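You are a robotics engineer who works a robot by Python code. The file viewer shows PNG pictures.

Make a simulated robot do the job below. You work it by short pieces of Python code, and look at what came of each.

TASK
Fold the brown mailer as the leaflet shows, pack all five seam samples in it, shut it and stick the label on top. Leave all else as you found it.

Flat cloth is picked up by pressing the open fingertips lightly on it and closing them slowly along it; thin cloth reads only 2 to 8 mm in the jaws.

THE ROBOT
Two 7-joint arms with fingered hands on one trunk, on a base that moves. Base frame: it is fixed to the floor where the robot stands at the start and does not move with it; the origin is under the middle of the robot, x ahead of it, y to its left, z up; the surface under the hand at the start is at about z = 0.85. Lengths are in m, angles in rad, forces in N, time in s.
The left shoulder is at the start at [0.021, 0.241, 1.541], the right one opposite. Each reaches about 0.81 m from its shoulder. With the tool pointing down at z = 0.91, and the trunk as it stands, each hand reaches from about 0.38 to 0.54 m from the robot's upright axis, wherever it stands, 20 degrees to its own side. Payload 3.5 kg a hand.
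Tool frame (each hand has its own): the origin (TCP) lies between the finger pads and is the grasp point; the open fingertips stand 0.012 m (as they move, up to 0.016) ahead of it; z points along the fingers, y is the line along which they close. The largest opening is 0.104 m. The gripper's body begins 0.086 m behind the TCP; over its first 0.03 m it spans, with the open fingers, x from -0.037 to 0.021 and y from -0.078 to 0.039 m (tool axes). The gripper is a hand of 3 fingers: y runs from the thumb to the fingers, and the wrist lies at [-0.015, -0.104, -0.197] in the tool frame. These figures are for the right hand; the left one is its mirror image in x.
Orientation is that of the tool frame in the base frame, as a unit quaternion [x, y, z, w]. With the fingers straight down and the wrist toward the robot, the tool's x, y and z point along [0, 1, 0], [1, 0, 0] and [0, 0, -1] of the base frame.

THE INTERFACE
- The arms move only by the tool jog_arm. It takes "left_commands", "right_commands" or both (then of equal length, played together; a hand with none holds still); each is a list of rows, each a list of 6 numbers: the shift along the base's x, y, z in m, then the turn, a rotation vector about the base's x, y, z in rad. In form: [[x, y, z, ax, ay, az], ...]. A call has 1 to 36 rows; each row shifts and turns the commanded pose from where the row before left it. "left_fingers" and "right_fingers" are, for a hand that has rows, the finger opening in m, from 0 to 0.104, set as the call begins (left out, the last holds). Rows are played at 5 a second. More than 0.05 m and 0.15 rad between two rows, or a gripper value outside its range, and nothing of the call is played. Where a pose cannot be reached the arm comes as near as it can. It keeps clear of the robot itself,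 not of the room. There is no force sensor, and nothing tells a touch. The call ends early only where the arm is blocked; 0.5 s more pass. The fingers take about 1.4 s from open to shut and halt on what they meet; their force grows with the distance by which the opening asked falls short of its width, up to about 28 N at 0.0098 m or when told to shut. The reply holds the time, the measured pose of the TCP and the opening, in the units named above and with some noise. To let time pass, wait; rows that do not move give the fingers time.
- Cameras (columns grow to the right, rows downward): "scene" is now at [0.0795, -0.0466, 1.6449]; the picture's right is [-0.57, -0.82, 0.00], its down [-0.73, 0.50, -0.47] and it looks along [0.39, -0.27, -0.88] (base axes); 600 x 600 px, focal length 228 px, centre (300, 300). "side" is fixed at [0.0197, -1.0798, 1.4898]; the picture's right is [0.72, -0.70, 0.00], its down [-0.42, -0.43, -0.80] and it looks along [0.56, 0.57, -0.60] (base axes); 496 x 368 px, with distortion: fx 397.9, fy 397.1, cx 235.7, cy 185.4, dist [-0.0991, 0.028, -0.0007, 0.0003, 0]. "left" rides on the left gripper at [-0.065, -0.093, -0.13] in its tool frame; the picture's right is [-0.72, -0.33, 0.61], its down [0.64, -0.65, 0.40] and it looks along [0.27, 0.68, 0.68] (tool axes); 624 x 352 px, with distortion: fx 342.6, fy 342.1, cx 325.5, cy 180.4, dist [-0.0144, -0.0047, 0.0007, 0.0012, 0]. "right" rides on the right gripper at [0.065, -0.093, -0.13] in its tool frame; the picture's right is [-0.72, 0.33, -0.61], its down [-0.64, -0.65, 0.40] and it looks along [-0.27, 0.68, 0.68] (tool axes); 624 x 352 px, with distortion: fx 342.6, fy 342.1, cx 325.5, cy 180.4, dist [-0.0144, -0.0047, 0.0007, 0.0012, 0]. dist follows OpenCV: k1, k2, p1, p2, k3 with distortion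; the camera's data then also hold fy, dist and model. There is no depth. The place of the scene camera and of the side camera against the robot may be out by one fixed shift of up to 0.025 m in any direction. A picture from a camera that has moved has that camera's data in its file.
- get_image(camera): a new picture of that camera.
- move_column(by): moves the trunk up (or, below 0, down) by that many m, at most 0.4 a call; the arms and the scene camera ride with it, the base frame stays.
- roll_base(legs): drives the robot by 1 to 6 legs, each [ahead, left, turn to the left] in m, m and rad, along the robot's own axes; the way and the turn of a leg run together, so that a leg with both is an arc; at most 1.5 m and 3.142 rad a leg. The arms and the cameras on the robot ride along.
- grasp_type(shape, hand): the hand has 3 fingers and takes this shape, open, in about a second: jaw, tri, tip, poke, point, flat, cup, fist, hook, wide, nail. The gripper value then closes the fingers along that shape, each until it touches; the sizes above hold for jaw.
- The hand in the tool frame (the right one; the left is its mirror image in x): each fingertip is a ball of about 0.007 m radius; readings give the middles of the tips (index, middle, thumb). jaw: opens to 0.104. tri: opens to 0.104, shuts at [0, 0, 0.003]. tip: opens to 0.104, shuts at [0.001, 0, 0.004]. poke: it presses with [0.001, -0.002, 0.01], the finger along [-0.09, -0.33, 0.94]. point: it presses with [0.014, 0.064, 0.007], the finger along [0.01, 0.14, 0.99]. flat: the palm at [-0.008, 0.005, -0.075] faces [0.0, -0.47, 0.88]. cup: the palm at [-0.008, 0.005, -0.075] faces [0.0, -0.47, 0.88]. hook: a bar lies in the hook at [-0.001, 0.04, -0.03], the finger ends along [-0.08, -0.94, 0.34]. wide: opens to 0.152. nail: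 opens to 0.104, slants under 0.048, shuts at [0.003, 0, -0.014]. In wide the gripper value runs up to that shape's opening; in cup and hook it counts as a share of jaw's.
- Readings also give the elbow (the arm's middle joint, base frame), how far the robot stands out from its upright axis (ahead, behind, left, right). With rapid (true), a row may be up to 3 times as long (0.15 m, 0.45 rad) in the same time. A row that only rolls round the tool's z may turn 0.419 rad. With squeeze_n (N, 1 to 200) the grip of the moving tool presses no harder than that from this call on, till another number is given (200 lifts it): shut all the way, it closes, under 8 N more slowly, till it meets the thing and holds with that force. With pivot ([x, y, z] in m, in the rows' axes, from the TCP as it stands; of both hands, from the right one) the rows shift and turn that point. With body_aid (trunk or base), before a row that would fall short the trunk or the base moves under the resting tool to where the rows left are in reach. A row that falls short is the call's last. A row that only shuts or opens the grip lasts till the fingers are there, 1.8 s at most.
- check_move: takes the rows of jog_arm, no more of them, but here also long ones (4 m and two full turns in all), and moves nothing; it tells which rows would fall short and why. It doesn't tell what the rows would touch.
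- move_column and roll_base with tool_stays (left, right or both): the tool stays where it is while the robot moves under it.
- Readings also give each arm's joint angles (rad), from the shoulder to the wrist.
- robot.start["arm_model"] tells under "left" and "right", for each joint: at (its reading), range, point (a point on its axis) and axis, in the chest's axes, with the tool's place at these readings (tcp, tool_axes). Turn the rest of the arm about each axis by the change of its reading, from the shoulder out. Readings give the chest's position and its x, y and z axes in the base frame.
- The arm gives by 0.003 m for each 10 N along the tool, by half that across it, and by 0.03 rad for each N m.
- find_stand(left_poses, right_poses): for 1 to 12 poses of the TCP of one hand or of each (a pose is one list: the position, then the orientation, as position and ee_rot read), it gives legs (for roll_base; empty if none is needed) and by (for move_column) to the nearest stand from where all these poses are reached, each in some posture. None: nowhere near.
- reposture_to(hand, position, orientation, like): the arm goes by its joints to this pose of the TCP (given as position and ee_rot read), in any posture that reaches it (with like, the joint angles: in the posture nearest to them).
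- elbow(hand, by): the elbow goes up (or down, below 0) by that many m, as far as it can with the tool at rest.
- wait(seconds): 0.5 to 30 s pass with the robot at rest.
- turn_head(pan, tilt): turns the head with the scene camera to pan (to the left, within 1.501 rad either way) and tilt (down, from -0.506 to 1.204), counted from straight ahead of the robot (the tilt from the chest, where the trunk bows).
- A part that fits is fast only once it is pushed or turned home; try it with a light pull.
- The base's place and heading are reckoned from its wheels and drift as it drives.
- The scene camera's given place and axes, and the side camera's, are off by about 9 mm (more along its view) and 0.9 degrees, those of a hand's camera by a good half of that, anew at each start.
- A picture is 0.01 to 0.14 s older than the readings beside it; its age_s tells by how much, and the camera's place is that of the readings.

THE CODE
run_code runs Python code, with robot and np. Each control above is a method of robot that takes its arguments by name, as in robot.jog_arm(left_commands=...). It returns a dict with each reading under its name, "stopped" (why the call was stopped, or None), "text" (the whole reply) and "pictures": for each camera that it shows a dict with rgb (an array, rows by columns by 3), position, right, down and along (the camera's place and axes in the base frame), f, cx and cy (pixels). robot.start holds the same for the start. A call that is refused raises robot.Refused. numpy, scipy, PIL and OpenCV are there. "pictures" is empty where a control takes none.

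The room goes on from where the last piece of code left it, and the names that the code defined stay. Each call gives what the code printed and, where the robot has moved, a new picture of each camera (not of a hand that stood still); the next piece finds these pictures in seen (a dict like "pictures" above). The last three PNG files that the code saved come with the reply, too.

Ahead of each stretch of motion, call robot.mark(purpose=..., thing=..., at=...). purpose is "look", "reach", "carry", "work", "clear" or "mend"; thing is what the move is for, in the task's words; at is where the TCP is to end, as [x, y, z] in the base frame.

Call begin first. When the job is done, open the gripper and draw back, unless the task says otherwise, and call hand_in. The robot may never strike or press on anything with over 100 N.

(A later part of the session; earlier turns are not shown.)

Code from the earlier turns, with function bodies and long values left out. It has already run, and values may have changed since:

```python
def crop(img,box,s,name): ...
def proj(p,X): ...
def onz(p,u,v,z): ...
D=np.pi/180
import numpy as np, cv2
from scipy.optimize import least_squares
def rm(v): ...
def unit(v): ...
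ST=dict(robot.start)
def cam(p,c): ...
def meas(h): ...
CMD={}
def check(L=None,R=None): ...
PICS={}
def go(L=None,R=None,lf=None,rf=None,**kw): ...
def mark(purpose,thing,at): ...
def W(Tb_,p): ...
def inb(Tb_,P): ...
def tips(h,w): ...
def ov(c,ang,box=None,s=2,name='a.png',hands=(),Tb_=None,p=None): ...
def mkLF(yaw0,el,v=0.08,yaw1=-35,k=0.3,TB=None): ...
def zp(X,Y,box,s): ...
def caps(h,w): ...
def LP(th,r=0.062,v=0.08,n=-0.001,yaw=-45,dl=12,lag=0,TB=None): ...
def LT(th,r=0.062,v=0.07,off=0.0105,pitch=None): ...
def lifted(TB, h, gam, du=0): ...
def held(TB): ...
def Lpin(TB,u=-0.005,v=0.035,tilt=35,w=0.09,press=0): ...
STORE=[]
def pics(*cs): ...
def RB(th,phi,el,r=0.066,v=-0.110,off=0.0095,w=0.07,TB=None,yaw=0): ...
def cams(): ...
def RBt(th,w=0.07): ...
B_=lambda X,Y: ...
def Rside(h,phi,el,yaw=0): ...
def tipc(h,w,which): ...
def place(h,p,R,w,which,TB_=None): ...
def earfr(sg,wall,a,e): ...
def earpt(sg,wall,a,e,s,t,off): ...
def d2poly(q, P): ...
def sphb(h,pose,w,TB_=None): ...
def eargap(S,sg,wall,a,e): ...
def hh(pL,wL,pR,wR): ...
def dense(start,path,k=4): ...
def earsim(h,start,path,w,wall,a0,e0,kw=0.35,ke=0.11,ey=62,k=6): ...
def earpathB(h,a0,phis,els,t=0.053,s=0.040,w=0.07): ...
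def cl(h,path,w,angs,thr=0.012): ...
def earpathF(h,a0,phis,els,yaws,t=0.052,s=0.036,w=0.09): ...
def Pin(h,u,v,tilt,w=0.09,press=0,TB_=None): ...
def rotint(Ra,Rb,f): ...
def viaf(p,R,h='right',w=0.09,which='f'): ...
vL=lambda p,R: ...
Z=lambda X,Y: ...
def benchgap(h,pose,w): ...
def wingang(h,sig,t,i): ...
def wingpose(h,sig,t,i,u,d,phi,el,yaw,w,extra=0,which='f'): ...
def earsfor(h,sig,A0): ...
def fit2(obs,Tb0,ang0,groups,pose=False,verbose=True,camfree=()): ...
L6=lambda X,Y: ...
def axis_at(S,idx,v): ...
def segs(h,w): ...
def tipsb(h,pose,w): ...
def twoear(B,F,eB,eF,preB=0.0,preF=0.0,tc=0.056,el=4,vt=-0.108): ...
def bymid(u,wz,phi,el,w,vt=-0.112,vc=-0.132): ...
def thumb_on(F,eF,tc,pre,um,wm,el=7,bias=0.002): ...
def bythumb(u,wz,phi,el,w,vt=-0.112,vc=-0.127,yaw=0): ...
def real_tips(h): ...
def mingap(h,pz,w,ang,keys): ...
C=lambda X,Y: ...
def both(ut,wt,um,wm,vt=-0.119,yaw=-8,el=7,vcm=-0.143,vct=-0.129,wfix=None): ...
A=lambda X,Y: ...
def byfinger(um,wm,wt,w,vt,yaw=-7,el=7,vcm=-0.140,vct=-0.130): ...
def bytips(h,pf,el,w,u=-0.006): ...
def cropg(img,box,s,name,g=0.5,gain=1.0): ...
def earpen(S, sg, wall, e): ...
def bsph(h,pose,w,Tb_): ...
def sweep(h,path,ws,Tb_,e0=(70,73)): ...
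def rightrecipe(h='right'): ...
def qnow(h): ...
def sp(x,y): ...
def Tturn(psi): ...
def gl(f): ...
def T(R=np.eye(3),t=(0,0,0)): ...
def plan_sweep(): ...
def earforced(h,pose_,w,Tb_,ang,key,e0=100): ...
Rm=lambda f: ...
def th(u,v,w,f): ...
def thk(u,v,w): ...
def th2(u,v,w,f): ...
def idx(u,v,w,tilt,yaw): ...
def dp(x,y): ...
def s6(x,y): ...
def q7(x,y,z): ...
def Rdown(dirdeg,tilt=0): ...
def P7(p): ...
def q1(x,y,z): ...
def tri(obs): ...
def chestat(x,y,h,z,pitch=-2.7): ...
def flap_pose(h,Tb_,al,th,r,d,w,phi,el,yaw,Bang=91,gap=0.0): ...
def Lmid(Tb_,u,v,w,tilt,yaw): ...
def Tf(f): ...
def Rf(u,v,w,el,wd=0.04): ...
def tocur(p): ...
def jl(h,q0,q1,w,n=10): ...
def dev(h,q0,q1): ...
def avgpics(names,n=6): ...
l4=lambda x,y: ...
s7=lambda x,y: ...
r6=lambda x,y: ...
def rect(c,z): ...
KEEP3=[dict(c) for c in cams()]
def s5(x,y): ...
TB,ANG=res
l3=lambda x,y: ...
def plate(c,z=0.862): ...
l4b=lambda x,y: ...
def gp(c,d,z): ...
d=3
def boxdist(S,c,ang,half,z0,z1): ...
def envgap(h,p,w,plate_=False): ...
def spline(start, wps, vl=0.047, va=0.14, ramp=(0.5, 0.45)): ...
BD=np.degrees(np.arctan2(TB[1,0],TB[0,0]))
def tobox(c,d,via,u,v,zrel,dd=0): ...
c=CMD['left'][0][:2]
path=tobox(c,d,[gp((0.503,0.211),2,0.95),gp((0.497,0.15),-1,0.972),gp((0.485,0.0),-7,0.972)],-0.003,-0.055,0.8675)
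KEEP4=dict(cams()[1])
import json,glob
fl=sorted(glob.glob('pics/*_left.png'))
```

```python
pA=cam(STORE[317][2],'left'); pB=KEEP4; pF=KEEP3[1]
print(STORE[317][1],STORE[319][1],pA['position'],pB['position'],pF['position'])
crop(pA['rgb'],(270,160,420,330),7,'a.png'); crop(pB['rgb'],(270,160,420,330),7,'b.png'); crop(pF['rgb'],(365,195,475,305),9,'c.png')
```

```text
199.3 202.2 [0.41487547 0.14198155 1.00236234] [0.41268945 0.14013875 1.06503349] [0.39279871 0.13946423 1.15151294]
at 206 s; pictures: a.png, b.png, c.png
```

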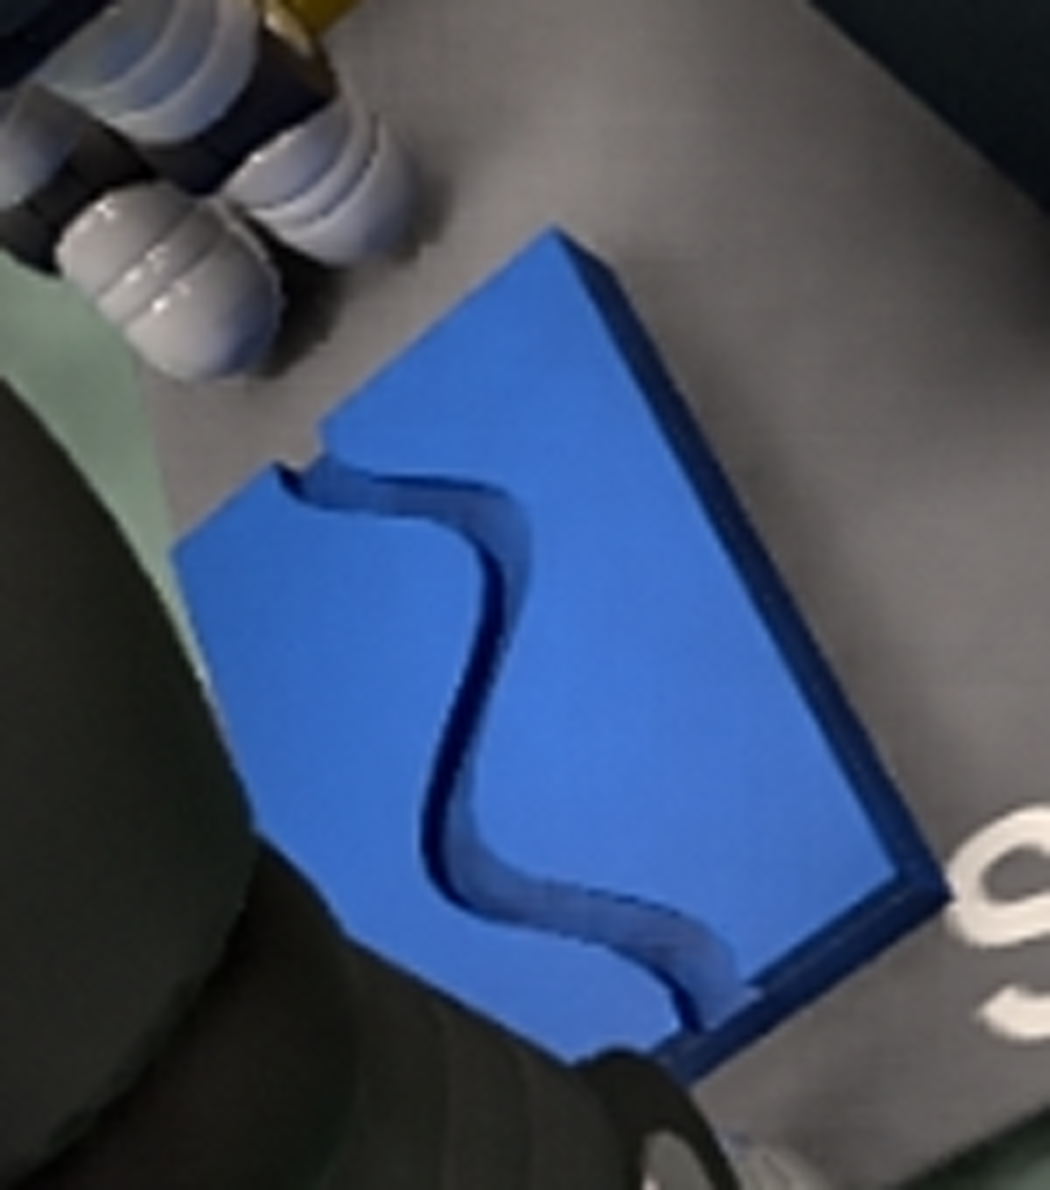

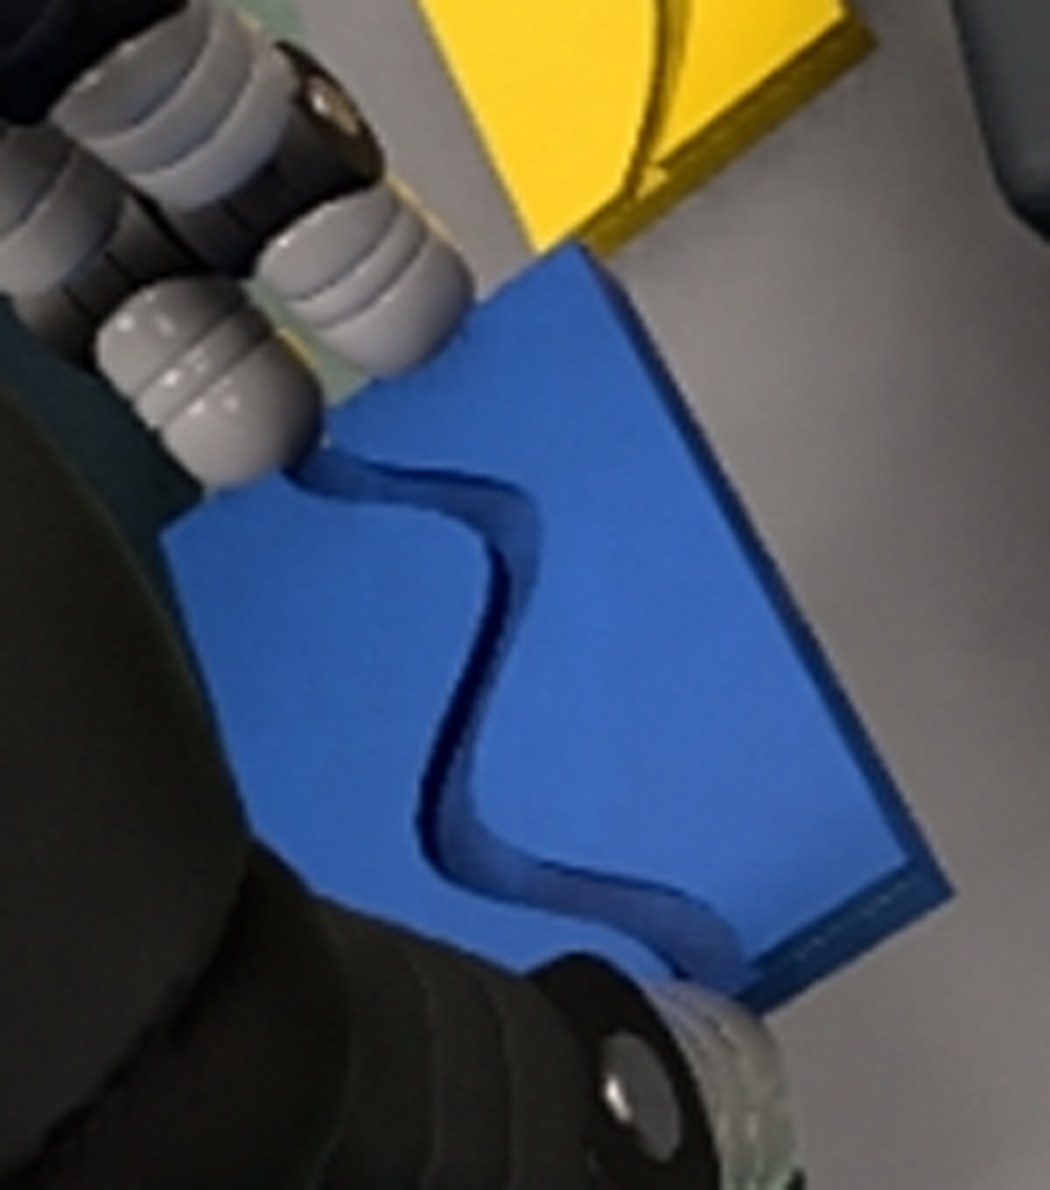

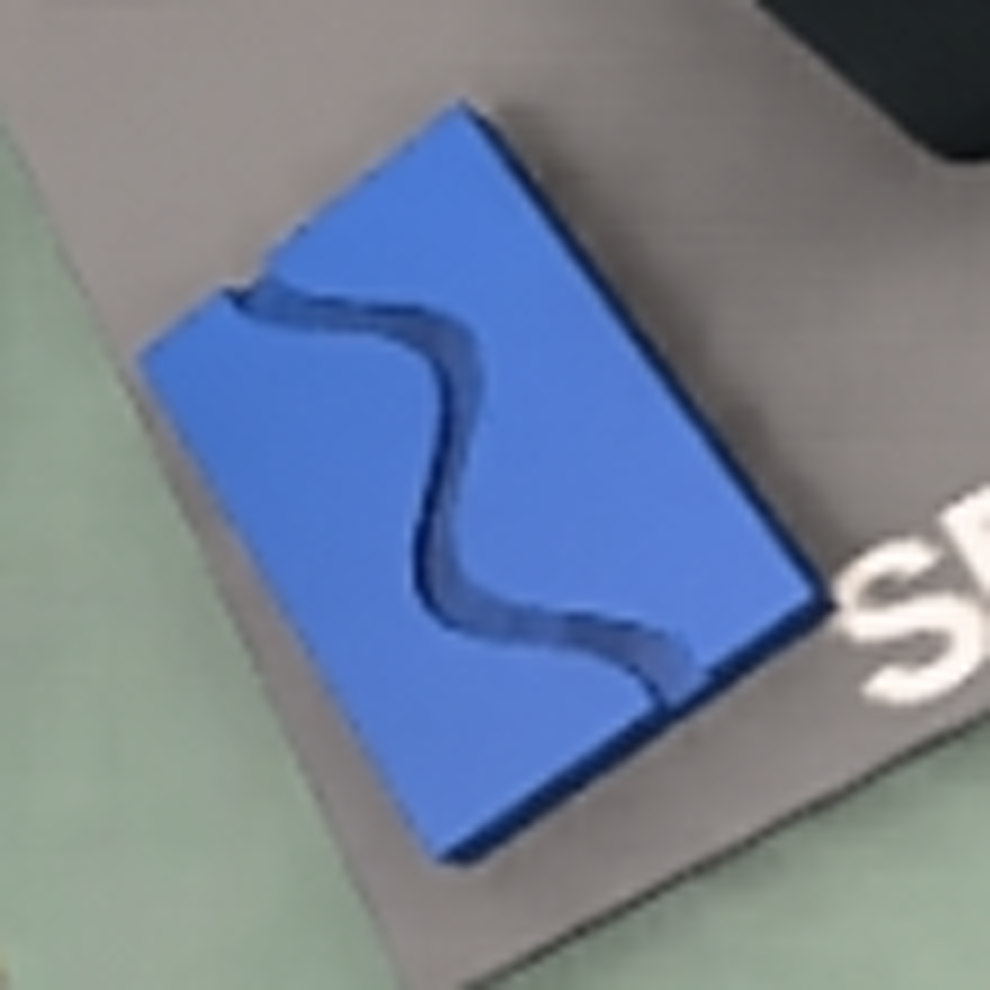

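```python
a7=lambda x,y:(pA,zp(x,y,(270,160),7)); b7=lambda x,y:(pB,zp(x,y,(270,160),7)); c9=lambda x,y:(pF,zp(x,y,(365,195),9))
for k,(a,c_) in dict(FR=((555,226),(463,98)),NR=((897,872),(815,592)),FL=((170,552),(135,358)),NRb=((951,896),(837,605)),FRb=((612,268),(490,118))).items(): print(k,tri([a7(*a),c9(*c_)]))
def vert(top,bot,z):
    X=onz(top[0],*top[1],z); best=min(np.arange(0.002,0.014,0.0001),key=lambda t:np.linalg.norm(proj(bot[0],X-[0,0,t])-np.array(bot[1]))); return best
print(vert(a7(897,872),a7(951,896),0.865),vert(a7(555,226),a7(612,268),0.865))
# pose in the fingers
M=np.array([[0.03,-0.0224,0],[-0.03,-0.0224,0],[0.03,0.0224,0],[-0.03,-0.0224,-0.008],[0.03,-0.0224,-0.008]])
px=[b7(578,241)[1],b7(910,860)[1],b7(160,535)[1],b7(957,892)[1],b7(625,285)[1]]
def rs(x): 
    X=M@rm(x[3:]).T+x[:3]; return np.concatenate([proj(pB,X[i])-np.array(px[i]) for i in range(5)])
s=least_squares(rs,[0.505,0.212,0.924,0,0,0.05]); print(s.x[:3].round(4),np.degrees(s.x[3:]).round(1),np.abs(s.fun).max())
```

```text
FR (array([0.53979873, 0.1968855 , 0.86329671]), [np.float64(0.0001852936812308691), np.float64(0.0001852936812308366)])
NR (array([0.48008795, 0.19497586, 0.86046873]), [np.float64(9.345070546825667e-05), np.float64(9.345070546826162e-05)])
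FL (array([0.5373614 , 0.24144925, 0.86397792]), [np.float64(0.00023043852906942365), np.float64(0.00023043852906930268)])
NRb (array([0.48074853, 0.19560249, 0.8514465 ]), [np.float64(0.0001406553735637789), np.float64(0.00014065537356392217)])
FRb (array([0.54123703, 0.19772219, 0.85312435]), [np.float64(0.0001191330798868437), np.float64(0.00011913307988684375)])
0.007199999999999991 0.00829999999999999
[0.5056 0.2149 0.9215] [7.2 1.1 2.5] 0.23986332382315823
at 206 s; pictures: none, as the robot has not moved
```

```python
avgpics(['scene','side','right'],4)
sc,lc,rc,sd=cams()
crop(sc['rgb'],(235,405,315,475),12,'s.png'); crop(sd['rgb'],(70,70,190,190),8,'sd.png')
```

```text
at 206 s; pictures: s.png, sd.png
```

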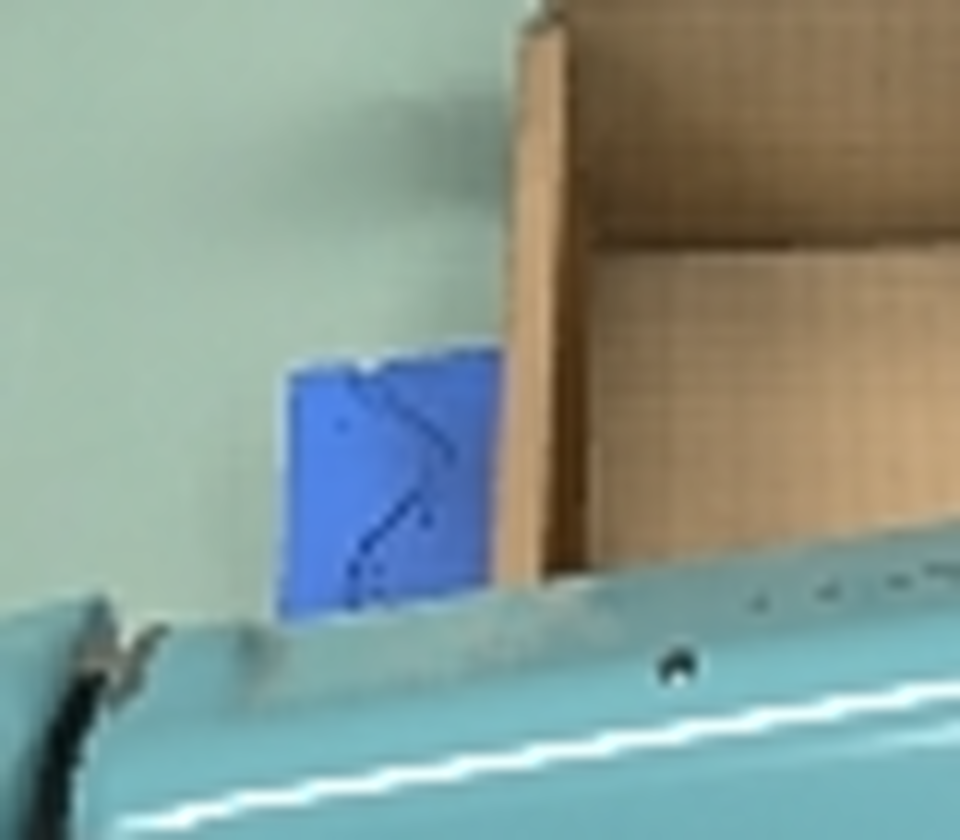

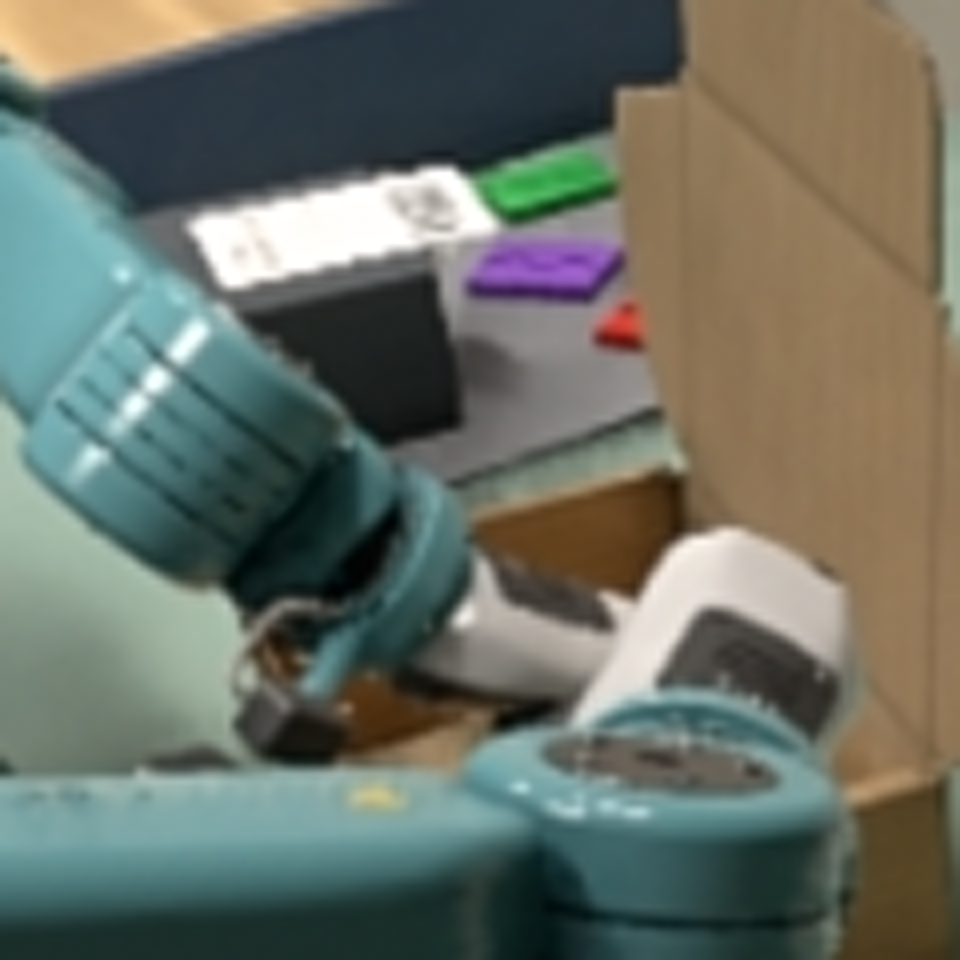

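```python
s12=lambda x,y:zp(x,y,(235,405),12)
X=np.array([inb(TB,onz(sc,*s12(x,y),0.858)) for x,y in [(288,372),(500,350),(279,615)]]); print(X.round(4))
e=W(TB,[X[0,0]-0.03,0.15,0])[:2]
path=spline(CMD['left'],[gp(W(TB,[-0.003,-0.05,0]),BD,0.90),gp(W(TB,[-0.003,0.0,0]),BD,0.945),gp(W(TB,[0.0,0.08,0]),BD,0.962),gp(e,BD,0.95)])
print(len(path),[envgap('left',p,0.08) for p in path])
if check(L=path):
    mark('mend','blue seam sample',gp(e,BD,0.862)[0])
    go(L=path,lf=0.078)
    avgpics(['scene','left'],4); sc,lc,rc,sd=cams()
    crop(sc['rgb'],(235,405,315,485),12,'s.png'); crop(lc['rgb'],(250,100,520,352),4,'l.png')
```

```text
[[0.0497 0.1711 0.0055]
 [0.0529 0.1289 0.0055]
 [0.0054 0.167  0.0055]]
7 [('B', 17), ('lid', 21), ('lid', 23), ('lid', 24), ('iL', 18), ('dL', 9), ('dL', 1)]
check(7 rows/1): every row is in reach
 l P [ 0.5043 -0.1442  0.9468] err mm [-1.9 -1.8 -3.2] rot [0.004 0.005 0.004] w 0.0778 q [ 1.14  0.54 -1.44  2.08  0.48 -1.6   1.46] 
    tips [[-0.0056, 0.0458, 0.0042], [0.011, 0.0464, 0.0033], [0.0002, -0.047, 0.0028]]
 t 207.9 chest z 1.2659 stopped None {"left joints allow a turn about the tool's z of": [4.189, -1.571]}
at 208 s; pictures: scene, left, side, s.png, l.png
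```

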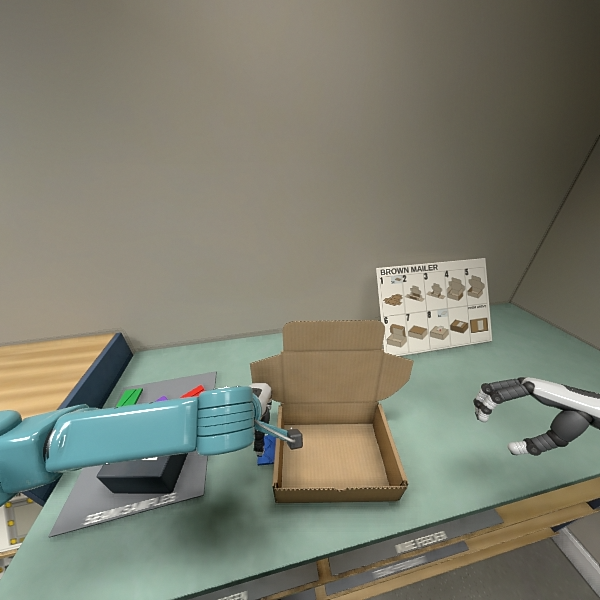

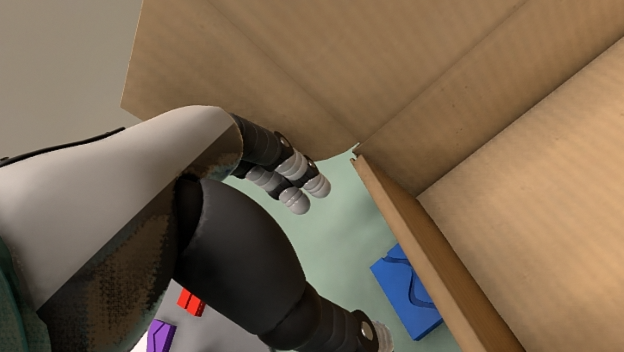

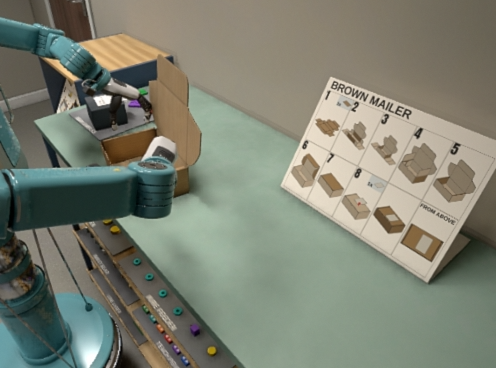

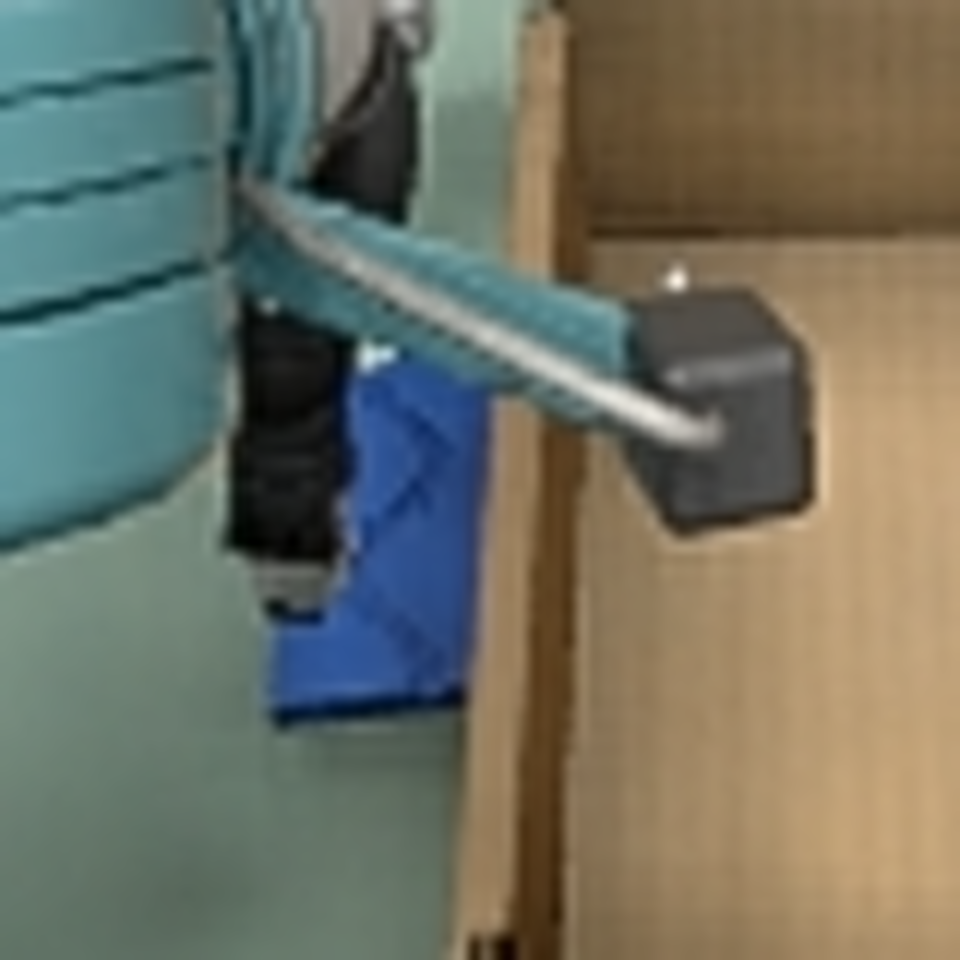

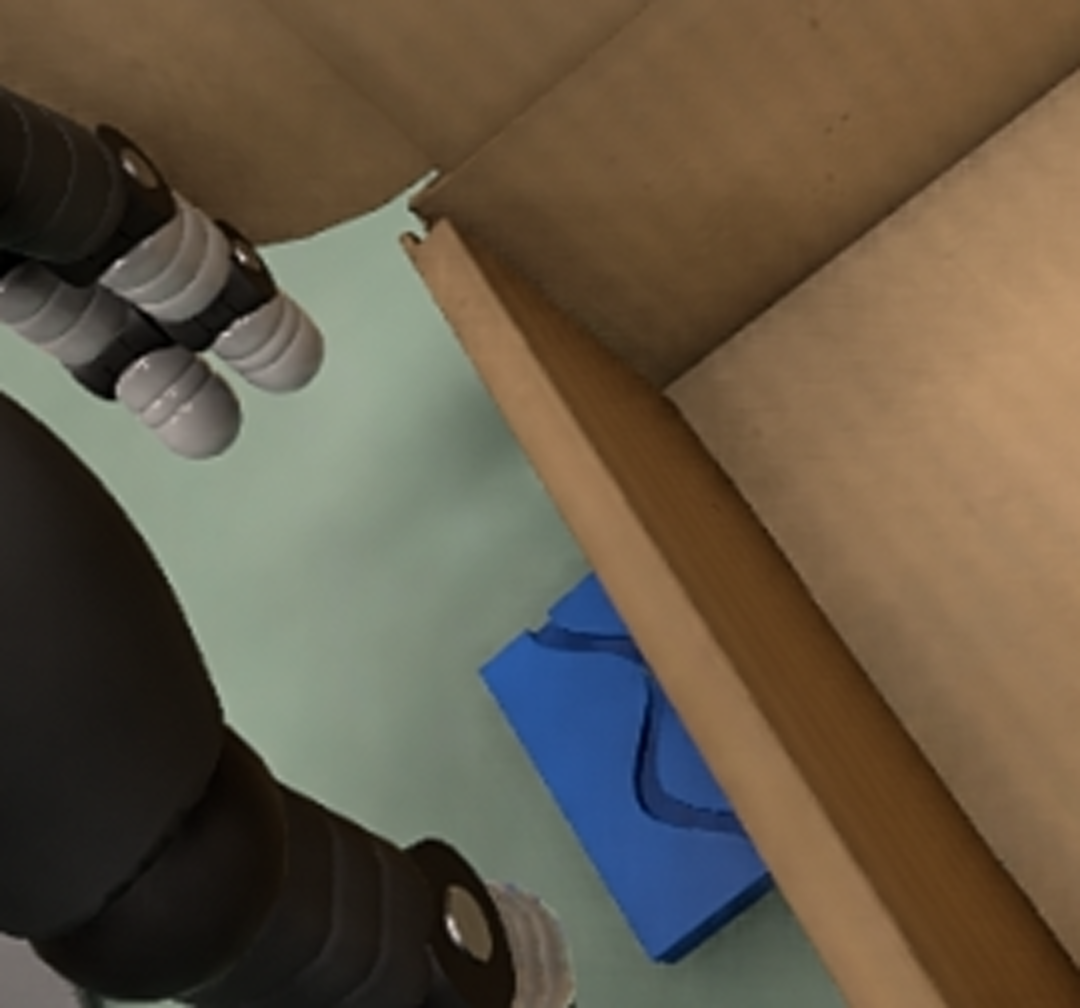

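```python
lq=lambda x,y:zp(x,y,(250,100),4)
obs=[(lc,lq(667,388),'base',(0.0765,0.111)),(lc,lq(403,237),'sL',(0.0775,0.198,-0.0025)),(lc,lq(437,172),'lid',(0.157,0.1085)),(lc,(121,105),'dL',(0.279,0.1775)),(sc,(251,362),'dL',(0.279,0.1775)),(sc,(412.5,360.5),'dR',(0.279,-0.1775)),(sc,(275,502.5),'base',(-0.079,0.122,-0.0025)),(sc,(400,499.5),'base',(-0.079,-0.122,-0.0025))]
res=fit2(obs,TB,ANG,[['lid']],pose=True); TB,ANG=res; BD=np.degrees(np.arctan2(TB[1,0],TB[0,0]))
X=np.array([onz(lc,*lq(x,y),0.858) for x,y in [(479,671),(651,957),(594,574),(768,872),(540,622),(742,833)]])
print(np.array([inb(TB,x) for x in X]).round(4))
ex=unit((X[0]-X[1])[:2]); print('len',np.linalg.norm(X[0]-X[1]),'dir',np.degrees(np.arctan2(ex[1],ex[0])),np.degrees(np.arctan2(*(X[0]-X[2])[[1,0]]))-90,np.degrees(np.arctan2(*(X[1]-X[3])[[1,0]]))-90)
ov('scene',ANG,(235,320,425,520),5,'s.png',(),TB)
```

```text
pos [ 0.451  -0.2836  0.8525] yaw -14.2 {"['lid']": -2.9} cam [] res [ 0.5  2.7  1.7 15.4  2.8  1.8  2.1  0.3]
[[ 0.0489  0.1711  0.0055]
 [-0.0104  0.1667  0.0055]
 [ 0.0505  0.1417  0.0055]
 [-0.0094  0.1426  0.0055]
 [ 0.0494  0.1555  0.0055]
 [-0.0024  0.143   0.0055]]
len 0.05948019716983251 dir -9.915221005799992 -11.232634048250134 -11.84440856417747
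at 208 s; pictures: s.png
```

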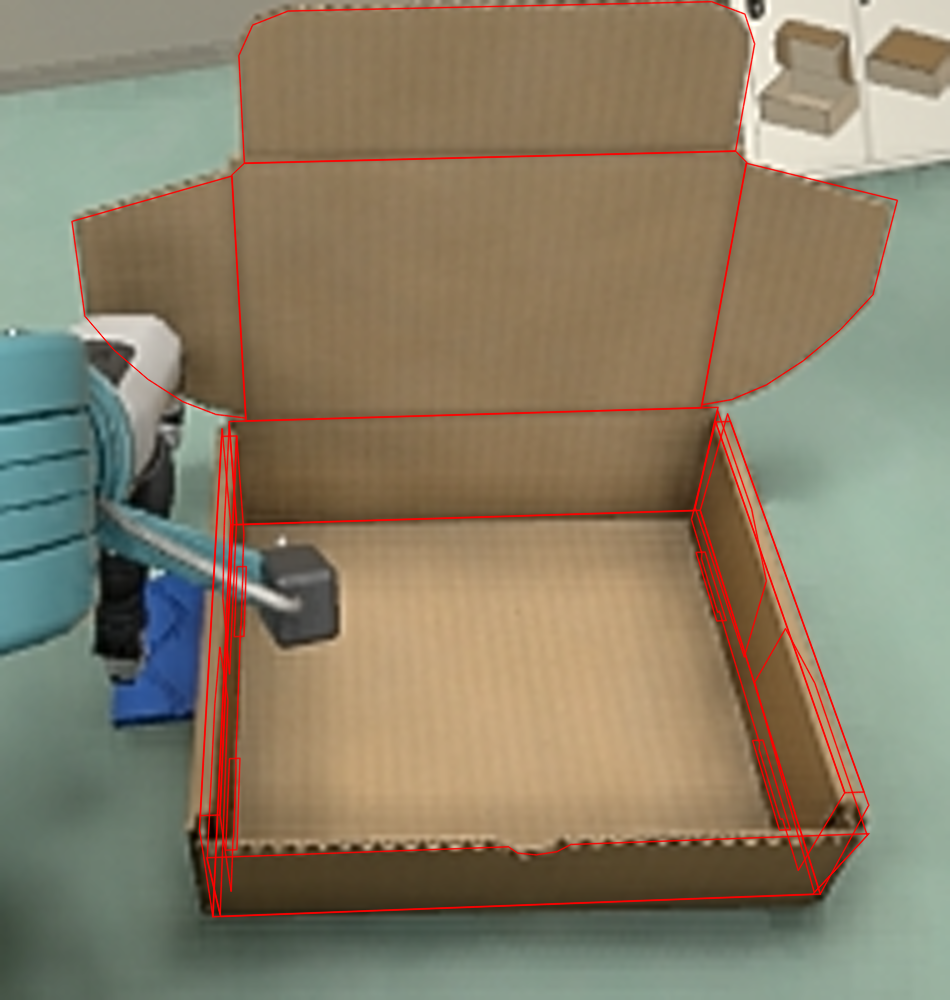

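```python
d=-11
cb=W(TB,[0.0207,0.152,0])[:2]; cb2=W(TB,[0.014,0.153,0])[:2]
path=[gp(cb2,d,0.925),gp((cb+cb2)/2,d,0.895),gp(cb,d,0.875),gp(cb,d,0.866),gp(cb,d,0.8635)]
print([envgap('left',p,0.078) for p in path])
if check(L=path):
    go(L=path)
    pics('left','scene'); crop(PICS['left']['rgb'],(250,130,470,352),4,'l.png')
```

```text
[('dL', 8), ('dL', 10), ('sL', 12), ('sL', 9), ('sL', 9)]
check(5 rows/1): every row is in reach
 l P [ 0.5064 -0.142   0.8617] err mm [-1.9 -0.7 -1.8] rot [0.003 0.003 0.005] w 0.0779 q [ 1.01  0.5  -1.54  1.9   0.3  -1.46  1.55] 
    tips [[-0.0056, 0.0458, 0.0042], [0.011, 0.0464, 0.0033], [0.0002, -0.047, 0.0028]]
 t 209.0 chest z 1.2656 stopped None {"left joints allow a turn about the tool's z of": [1.222, -1.745]}
at 209 s; pictures: scene, left, side, l.png
```

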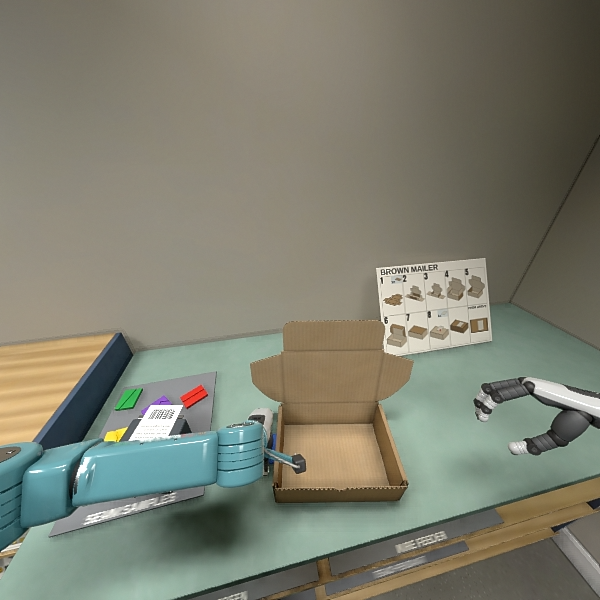

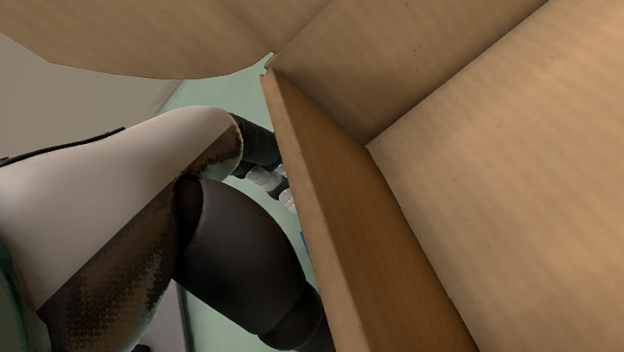

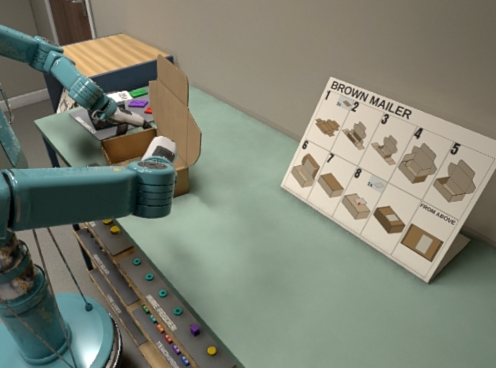

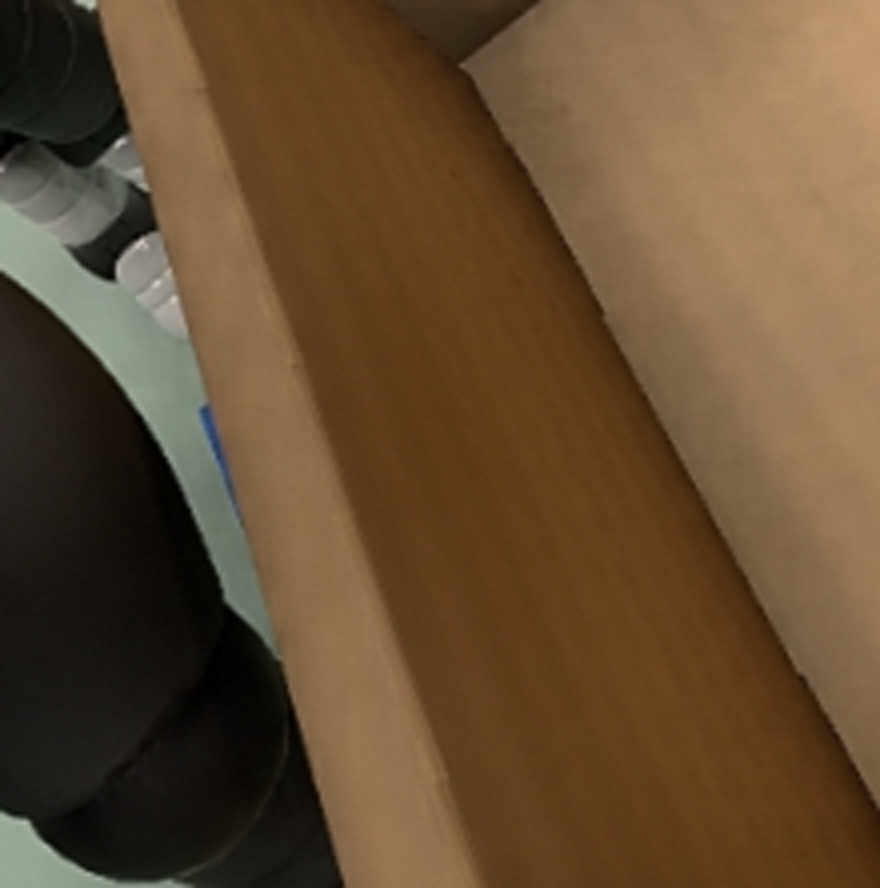

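```python
g=gp(cb,d,0.863)
go(L=[g],lf=0.0,squeeze_n=3)
e=W(TB,[-0.003,0.055,0])[:2]
path=spline(CMD['left'],[gp(W(TB,[0.018,0.153,0]),d,0.89),gp(W(TB,[0.008,0.150,0]),d-1,0.94),gp(W(TB,[0.0,0.115,0]),BD,0.958),gp(W(TB,[-0.003,0.066,0]),BD,0.94),gp(e,BD,0.89),gp(e,BD,0.871)],vl=0.04)+[gp(e,BD,0.8675)]
print(len(path),[envgap('left',p,0.06,True) for p in path]); print(check(L=path))
```

```text
l P [ 0.5061 -0.1422  0.8614] err mm [-2.2 -0.9 -1.6] rot [0.003 0.003 0.005] w 0.0578 q [ 1.01  0.5  -1.54  1.9   0.3  -1.46  1.55] 
    tips [[-0.0062, 0.0353, 0.0037], [0.0101, 0.0348, 0.0043], [0.0, -0.0379, 0.0025]]
 t 210.5 chest z 1.2656 stopped None {"left joints allow a turn about the tool's z of": [1.222, -1.745]}
9 [('sL', 7), ('sL', 6), ('sL', 2), ('iL', 12), ('iL', 13), ('lid', 23), ('B', 21), ('B', 20), ('B', 20)]
check(9 rows/1): every row is in reach
True
at 211 s; pictures: scene, left, side
```

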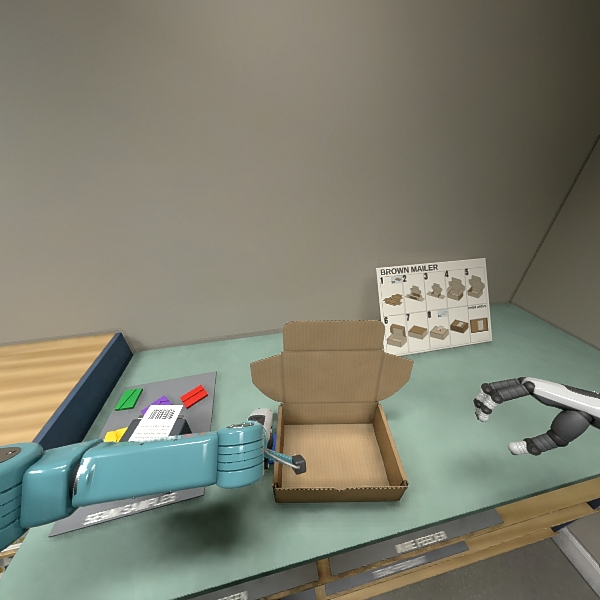

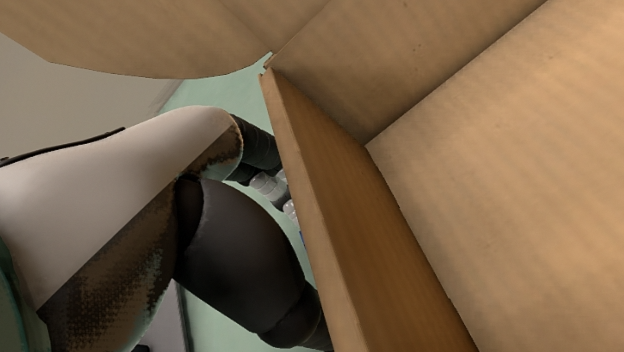

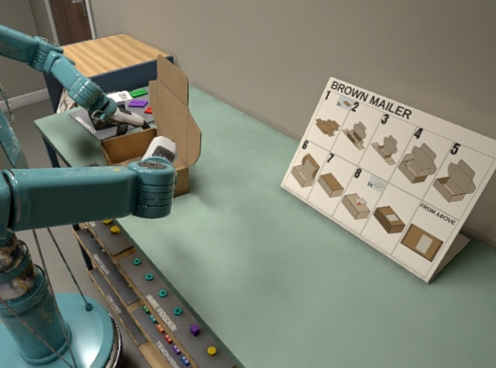

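```python
e=W(TB,[-0.003,0.060,0])[:2]
path=spline(CMD['left'],[gp(W(TB,[0.019,0.157,0]),d,0.885),gp(W(TB,[0.009,0.158,0]),d-1,0.935),gp(W(TB,[0.003,0.147,0]),d-2,0.958),gp(W(TB,[0.0,0.11,0]),BD,0.964),gp(W(TB,[-0.003,0.070,0]),BD,0.945),gp(e,BD,0.90),gp(e,BD,0.871)],vl=0.04)+[gp(e,BD,0.8672)]
gaps=[envgap('left',p,0.06,True) for p in path]; print(len(path),gaps)
if min(g[1] for g in gaps)>=7 and check(L=path):
    mark('carry','blue seam sample',path[-1][0])
    go(L=path)
    pics('left','scene'); crop(PICS['left']['rgb'],(250,130,470,352),4,'l.png')
```

```text
9 [('sL', 10), ('sL', 12), ('sL', 11), ('tL', 18), ('iL', 13), ('lid', 24), ('B', 21), ('B', 20), ('B', 20)]
check(9 rows/1): every row is in reach
 l P [ 0.461  -0.225   0.8651] err mm [-1.8 -0.4 -2.1] rot [0.001 0.006 0.004] w 0.0565 q [ 1.02  0.24 -1.58  1.78  0.3  -1.56  1.59] 
    tips [[-0.0055, 0.0343, 0.0037], [0.0101, 0.0348, 0.0043], [0.0005, -0.0369, 0.0026]]
 t 212.6 chest z 1.2656 stopped None {"left joints allow a turn about the tool's z of": [1.222, -1.92]}
at 213 s; pictures: scene, left, side, l.png
```

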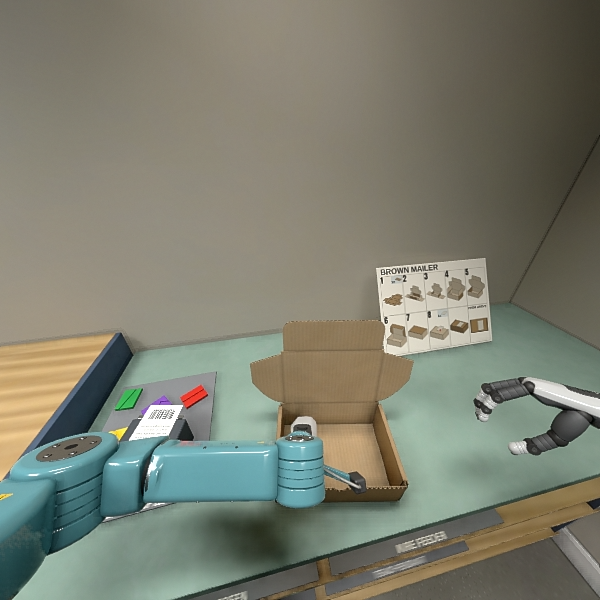

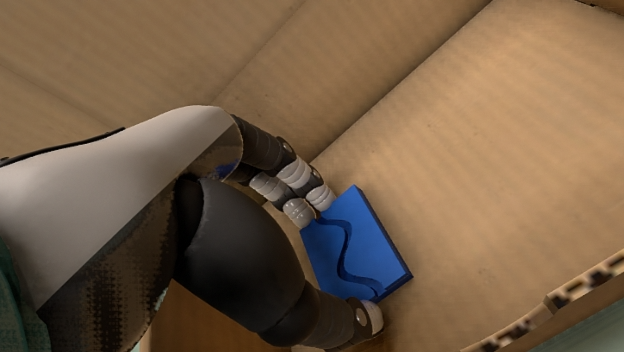

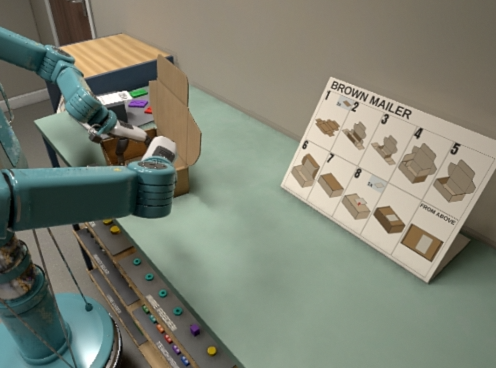

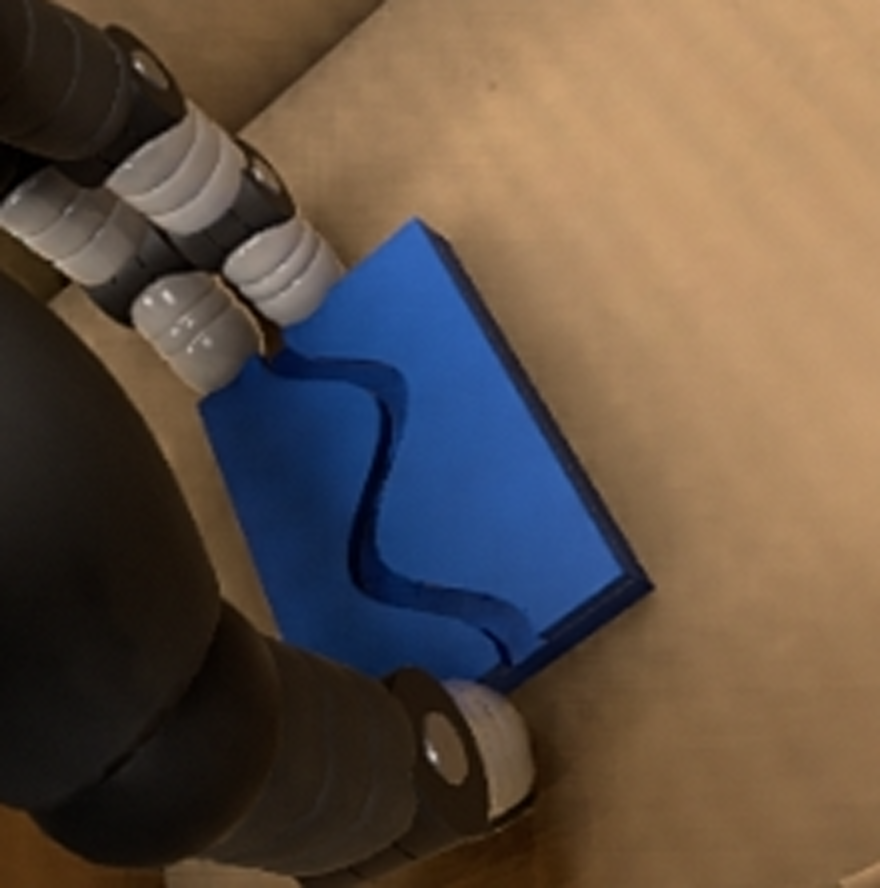

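```python
lc=cams()[1]
def pnp(p,px,M,x0):
    def rs(x):
        X=M@rm(x[3:]).T+x[:3]; return np.concatenate([proj(p,X[i])-np.array(px[i]) for i in range(len(M))])
    s=least_squares(rs,x0); return s.x,np.abs(s.fun).max()
px=[zp(x,y,(250,130),4) for x,y in [(416,217),(626,571),(199,404),(655,588),(448,238)]]
x,e_=pnp(lc,px,M,[0.46,-0.23,0.861,0,0,-0.25]); print(x[:3].round(4),np.degrees(x[3:]).round(1),e_,'below TCP',meas('left')[0][2]-x[2], inb(TB,x[:3]))
crop(KEEP4['rgb'],(280,20,420,210),6,'a.png')
```

```text
[ 0.4621 -0.2288  0.8582] [ -0.4  -1.5 -14.5] 0.49988726332935585 below TCP 0.006918033793451239 [-0.0026354   0.055801    0.00568197]
at 213 s; pictures: a.png
```

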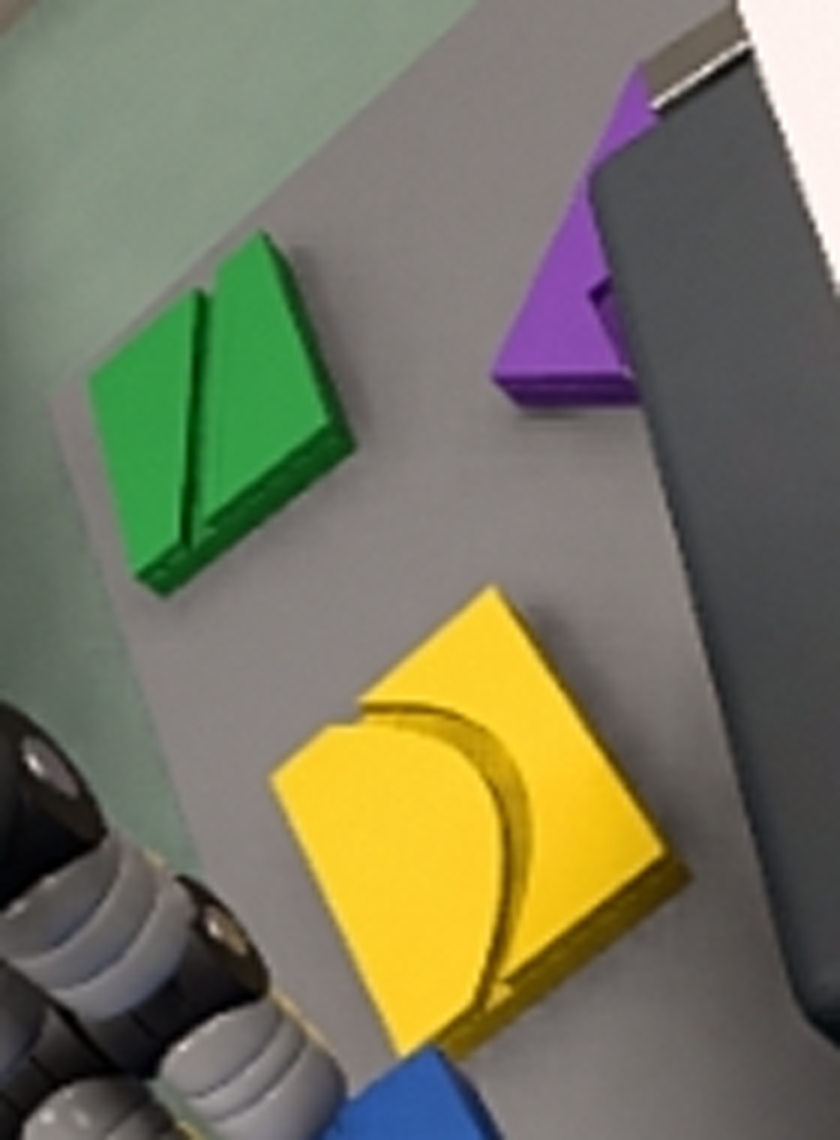

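```python
k6=lambda x,y:(KEEP4,zp(x,y,(280,20),6))
ZS=0.8645
X=rect([k6(495,585),k6(665,852),k6(270,778)],ZS); cy=(X[1]+X[2])/2; dy=np.degrees(np.arctan2(*(X[0]-X[1])[::-1])); print('yellow',cy,np.linalg.norm(X[0]-X[1]),np.linalg.norm(X[0]-X[2]),dy,np.degrees(np.arctan2(*(X[2]-X[0])[::-1]))-90)
cg,dg=plate([k6(262,231),k6(333,418),k6(135,575),k6(89,381)],ZS)
def gq(c,d,z,off=0):
    R=Rdown(d); R=rm(R[:,0]*(-0.8*D))@R
    return (np.array([c[0],c[1],z])+R[:,0]*off,R)
g=gq(cy,1,0.8692,-0.007); print(np.round(tips('left',0.06)@g[1].T+g[0],4))
def frombox(v0,via,g,vl=0.047):
    wp=[gp(W(TB,[-0.003,v0,0]),BD,0.90),gp(W(TB,[-0.004,v0+0.012,0]),BD,0.945),gp(W(TB,[-0.006,v0+0.06,0]),BD,0.972)]+via+[(g[0]+[0,0,0.03],g[1]),(g[0]+[0,0,0.005],g[1])]
    return [CMD['left']]+spline(CMD['left'],wp,vl=vl)+[g]
path=frombox(0.06,[gp((0.50,-0.03),-9,0.98),gp((0.555,0.10),-4,0.98),gp((0.598,0.182),0,0.955)],g)
gaps=[envgap('left',p,0.076) for p in path]; print(len(path),gaps); print(check(L=path))
```

```text
yellow [0.61422781 0.19703602] 0.06068508740408329 0.044939629046394064 -0.07413122768624687 -0.15373889691238674
[0.7368 0.201 ] L 0.0603 W 0.0446 ang -6.7 -6.8
[[0.6515 0.1847 0.8657]
 [0.6512 0.2017 0.8657]
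 [0.5764 0.1894 0.8657]]
17 [('B', 16), ('B', 18), ('lid', 22), ('iL', 20), ('dL', 30), ('dL', 35), ('dL', 53), ('disp', 58), ('disp', 37), ('lab', 34), ('lab', 34), ('lab', 31), ('disp', 25), ('disp', 28), ('disp', 28), ('disp', 23), ('disp', 21)]
check(17 rows/1): every row is in reach
True
at 213 s; pictures: scene, side
```

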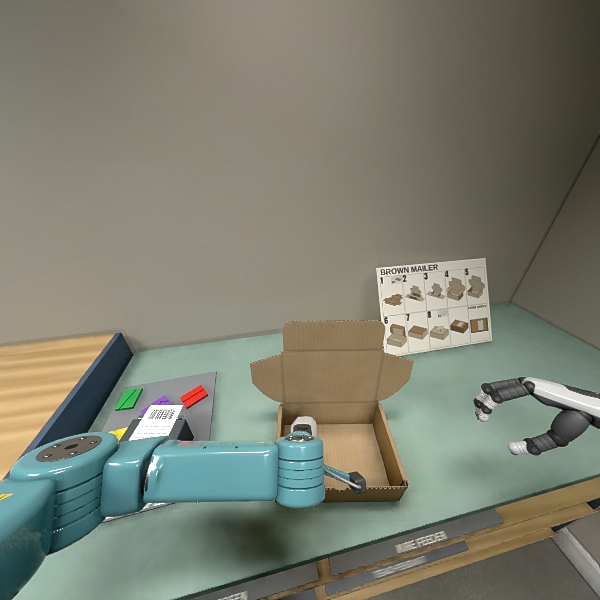

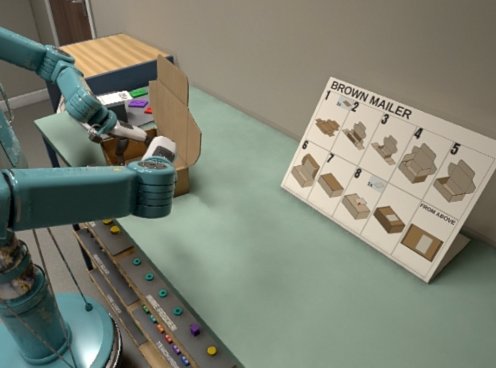

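```python
mark('reach','yellow seam sample',g[0])
go(L=path,lf=0.076)
pics('left','scene'); lc=cams()[1]; KEEP5=dict(lc)
crop(lc['rgb'],(250,100,470,352),4,'l.png'); crop(PICS['scene']['rgb'],(255,395,425,515),6,'s.png')
```

```text
l P [0.6139 0.19   0.8683] err mm [-0.4 -0.  -0.9] rot [0.005 0.006 0.002] w 0.0763 q [ 0.94  1.31 -1.4   1.81  0.53 -0.78  1.28] 
    tips [[-0.0056, 0.0451, 0.0045], [0.011, 0.0447, 0.0038], [0.0013, -0.0478, 0.0028]]
 t 217.3 chest z 1.2654 stopped None {"left joints allow a turn about the tool's z of": [0.349, -2.967]}
at 217 s; pictures: scene, left, side, l.png, s.png
```

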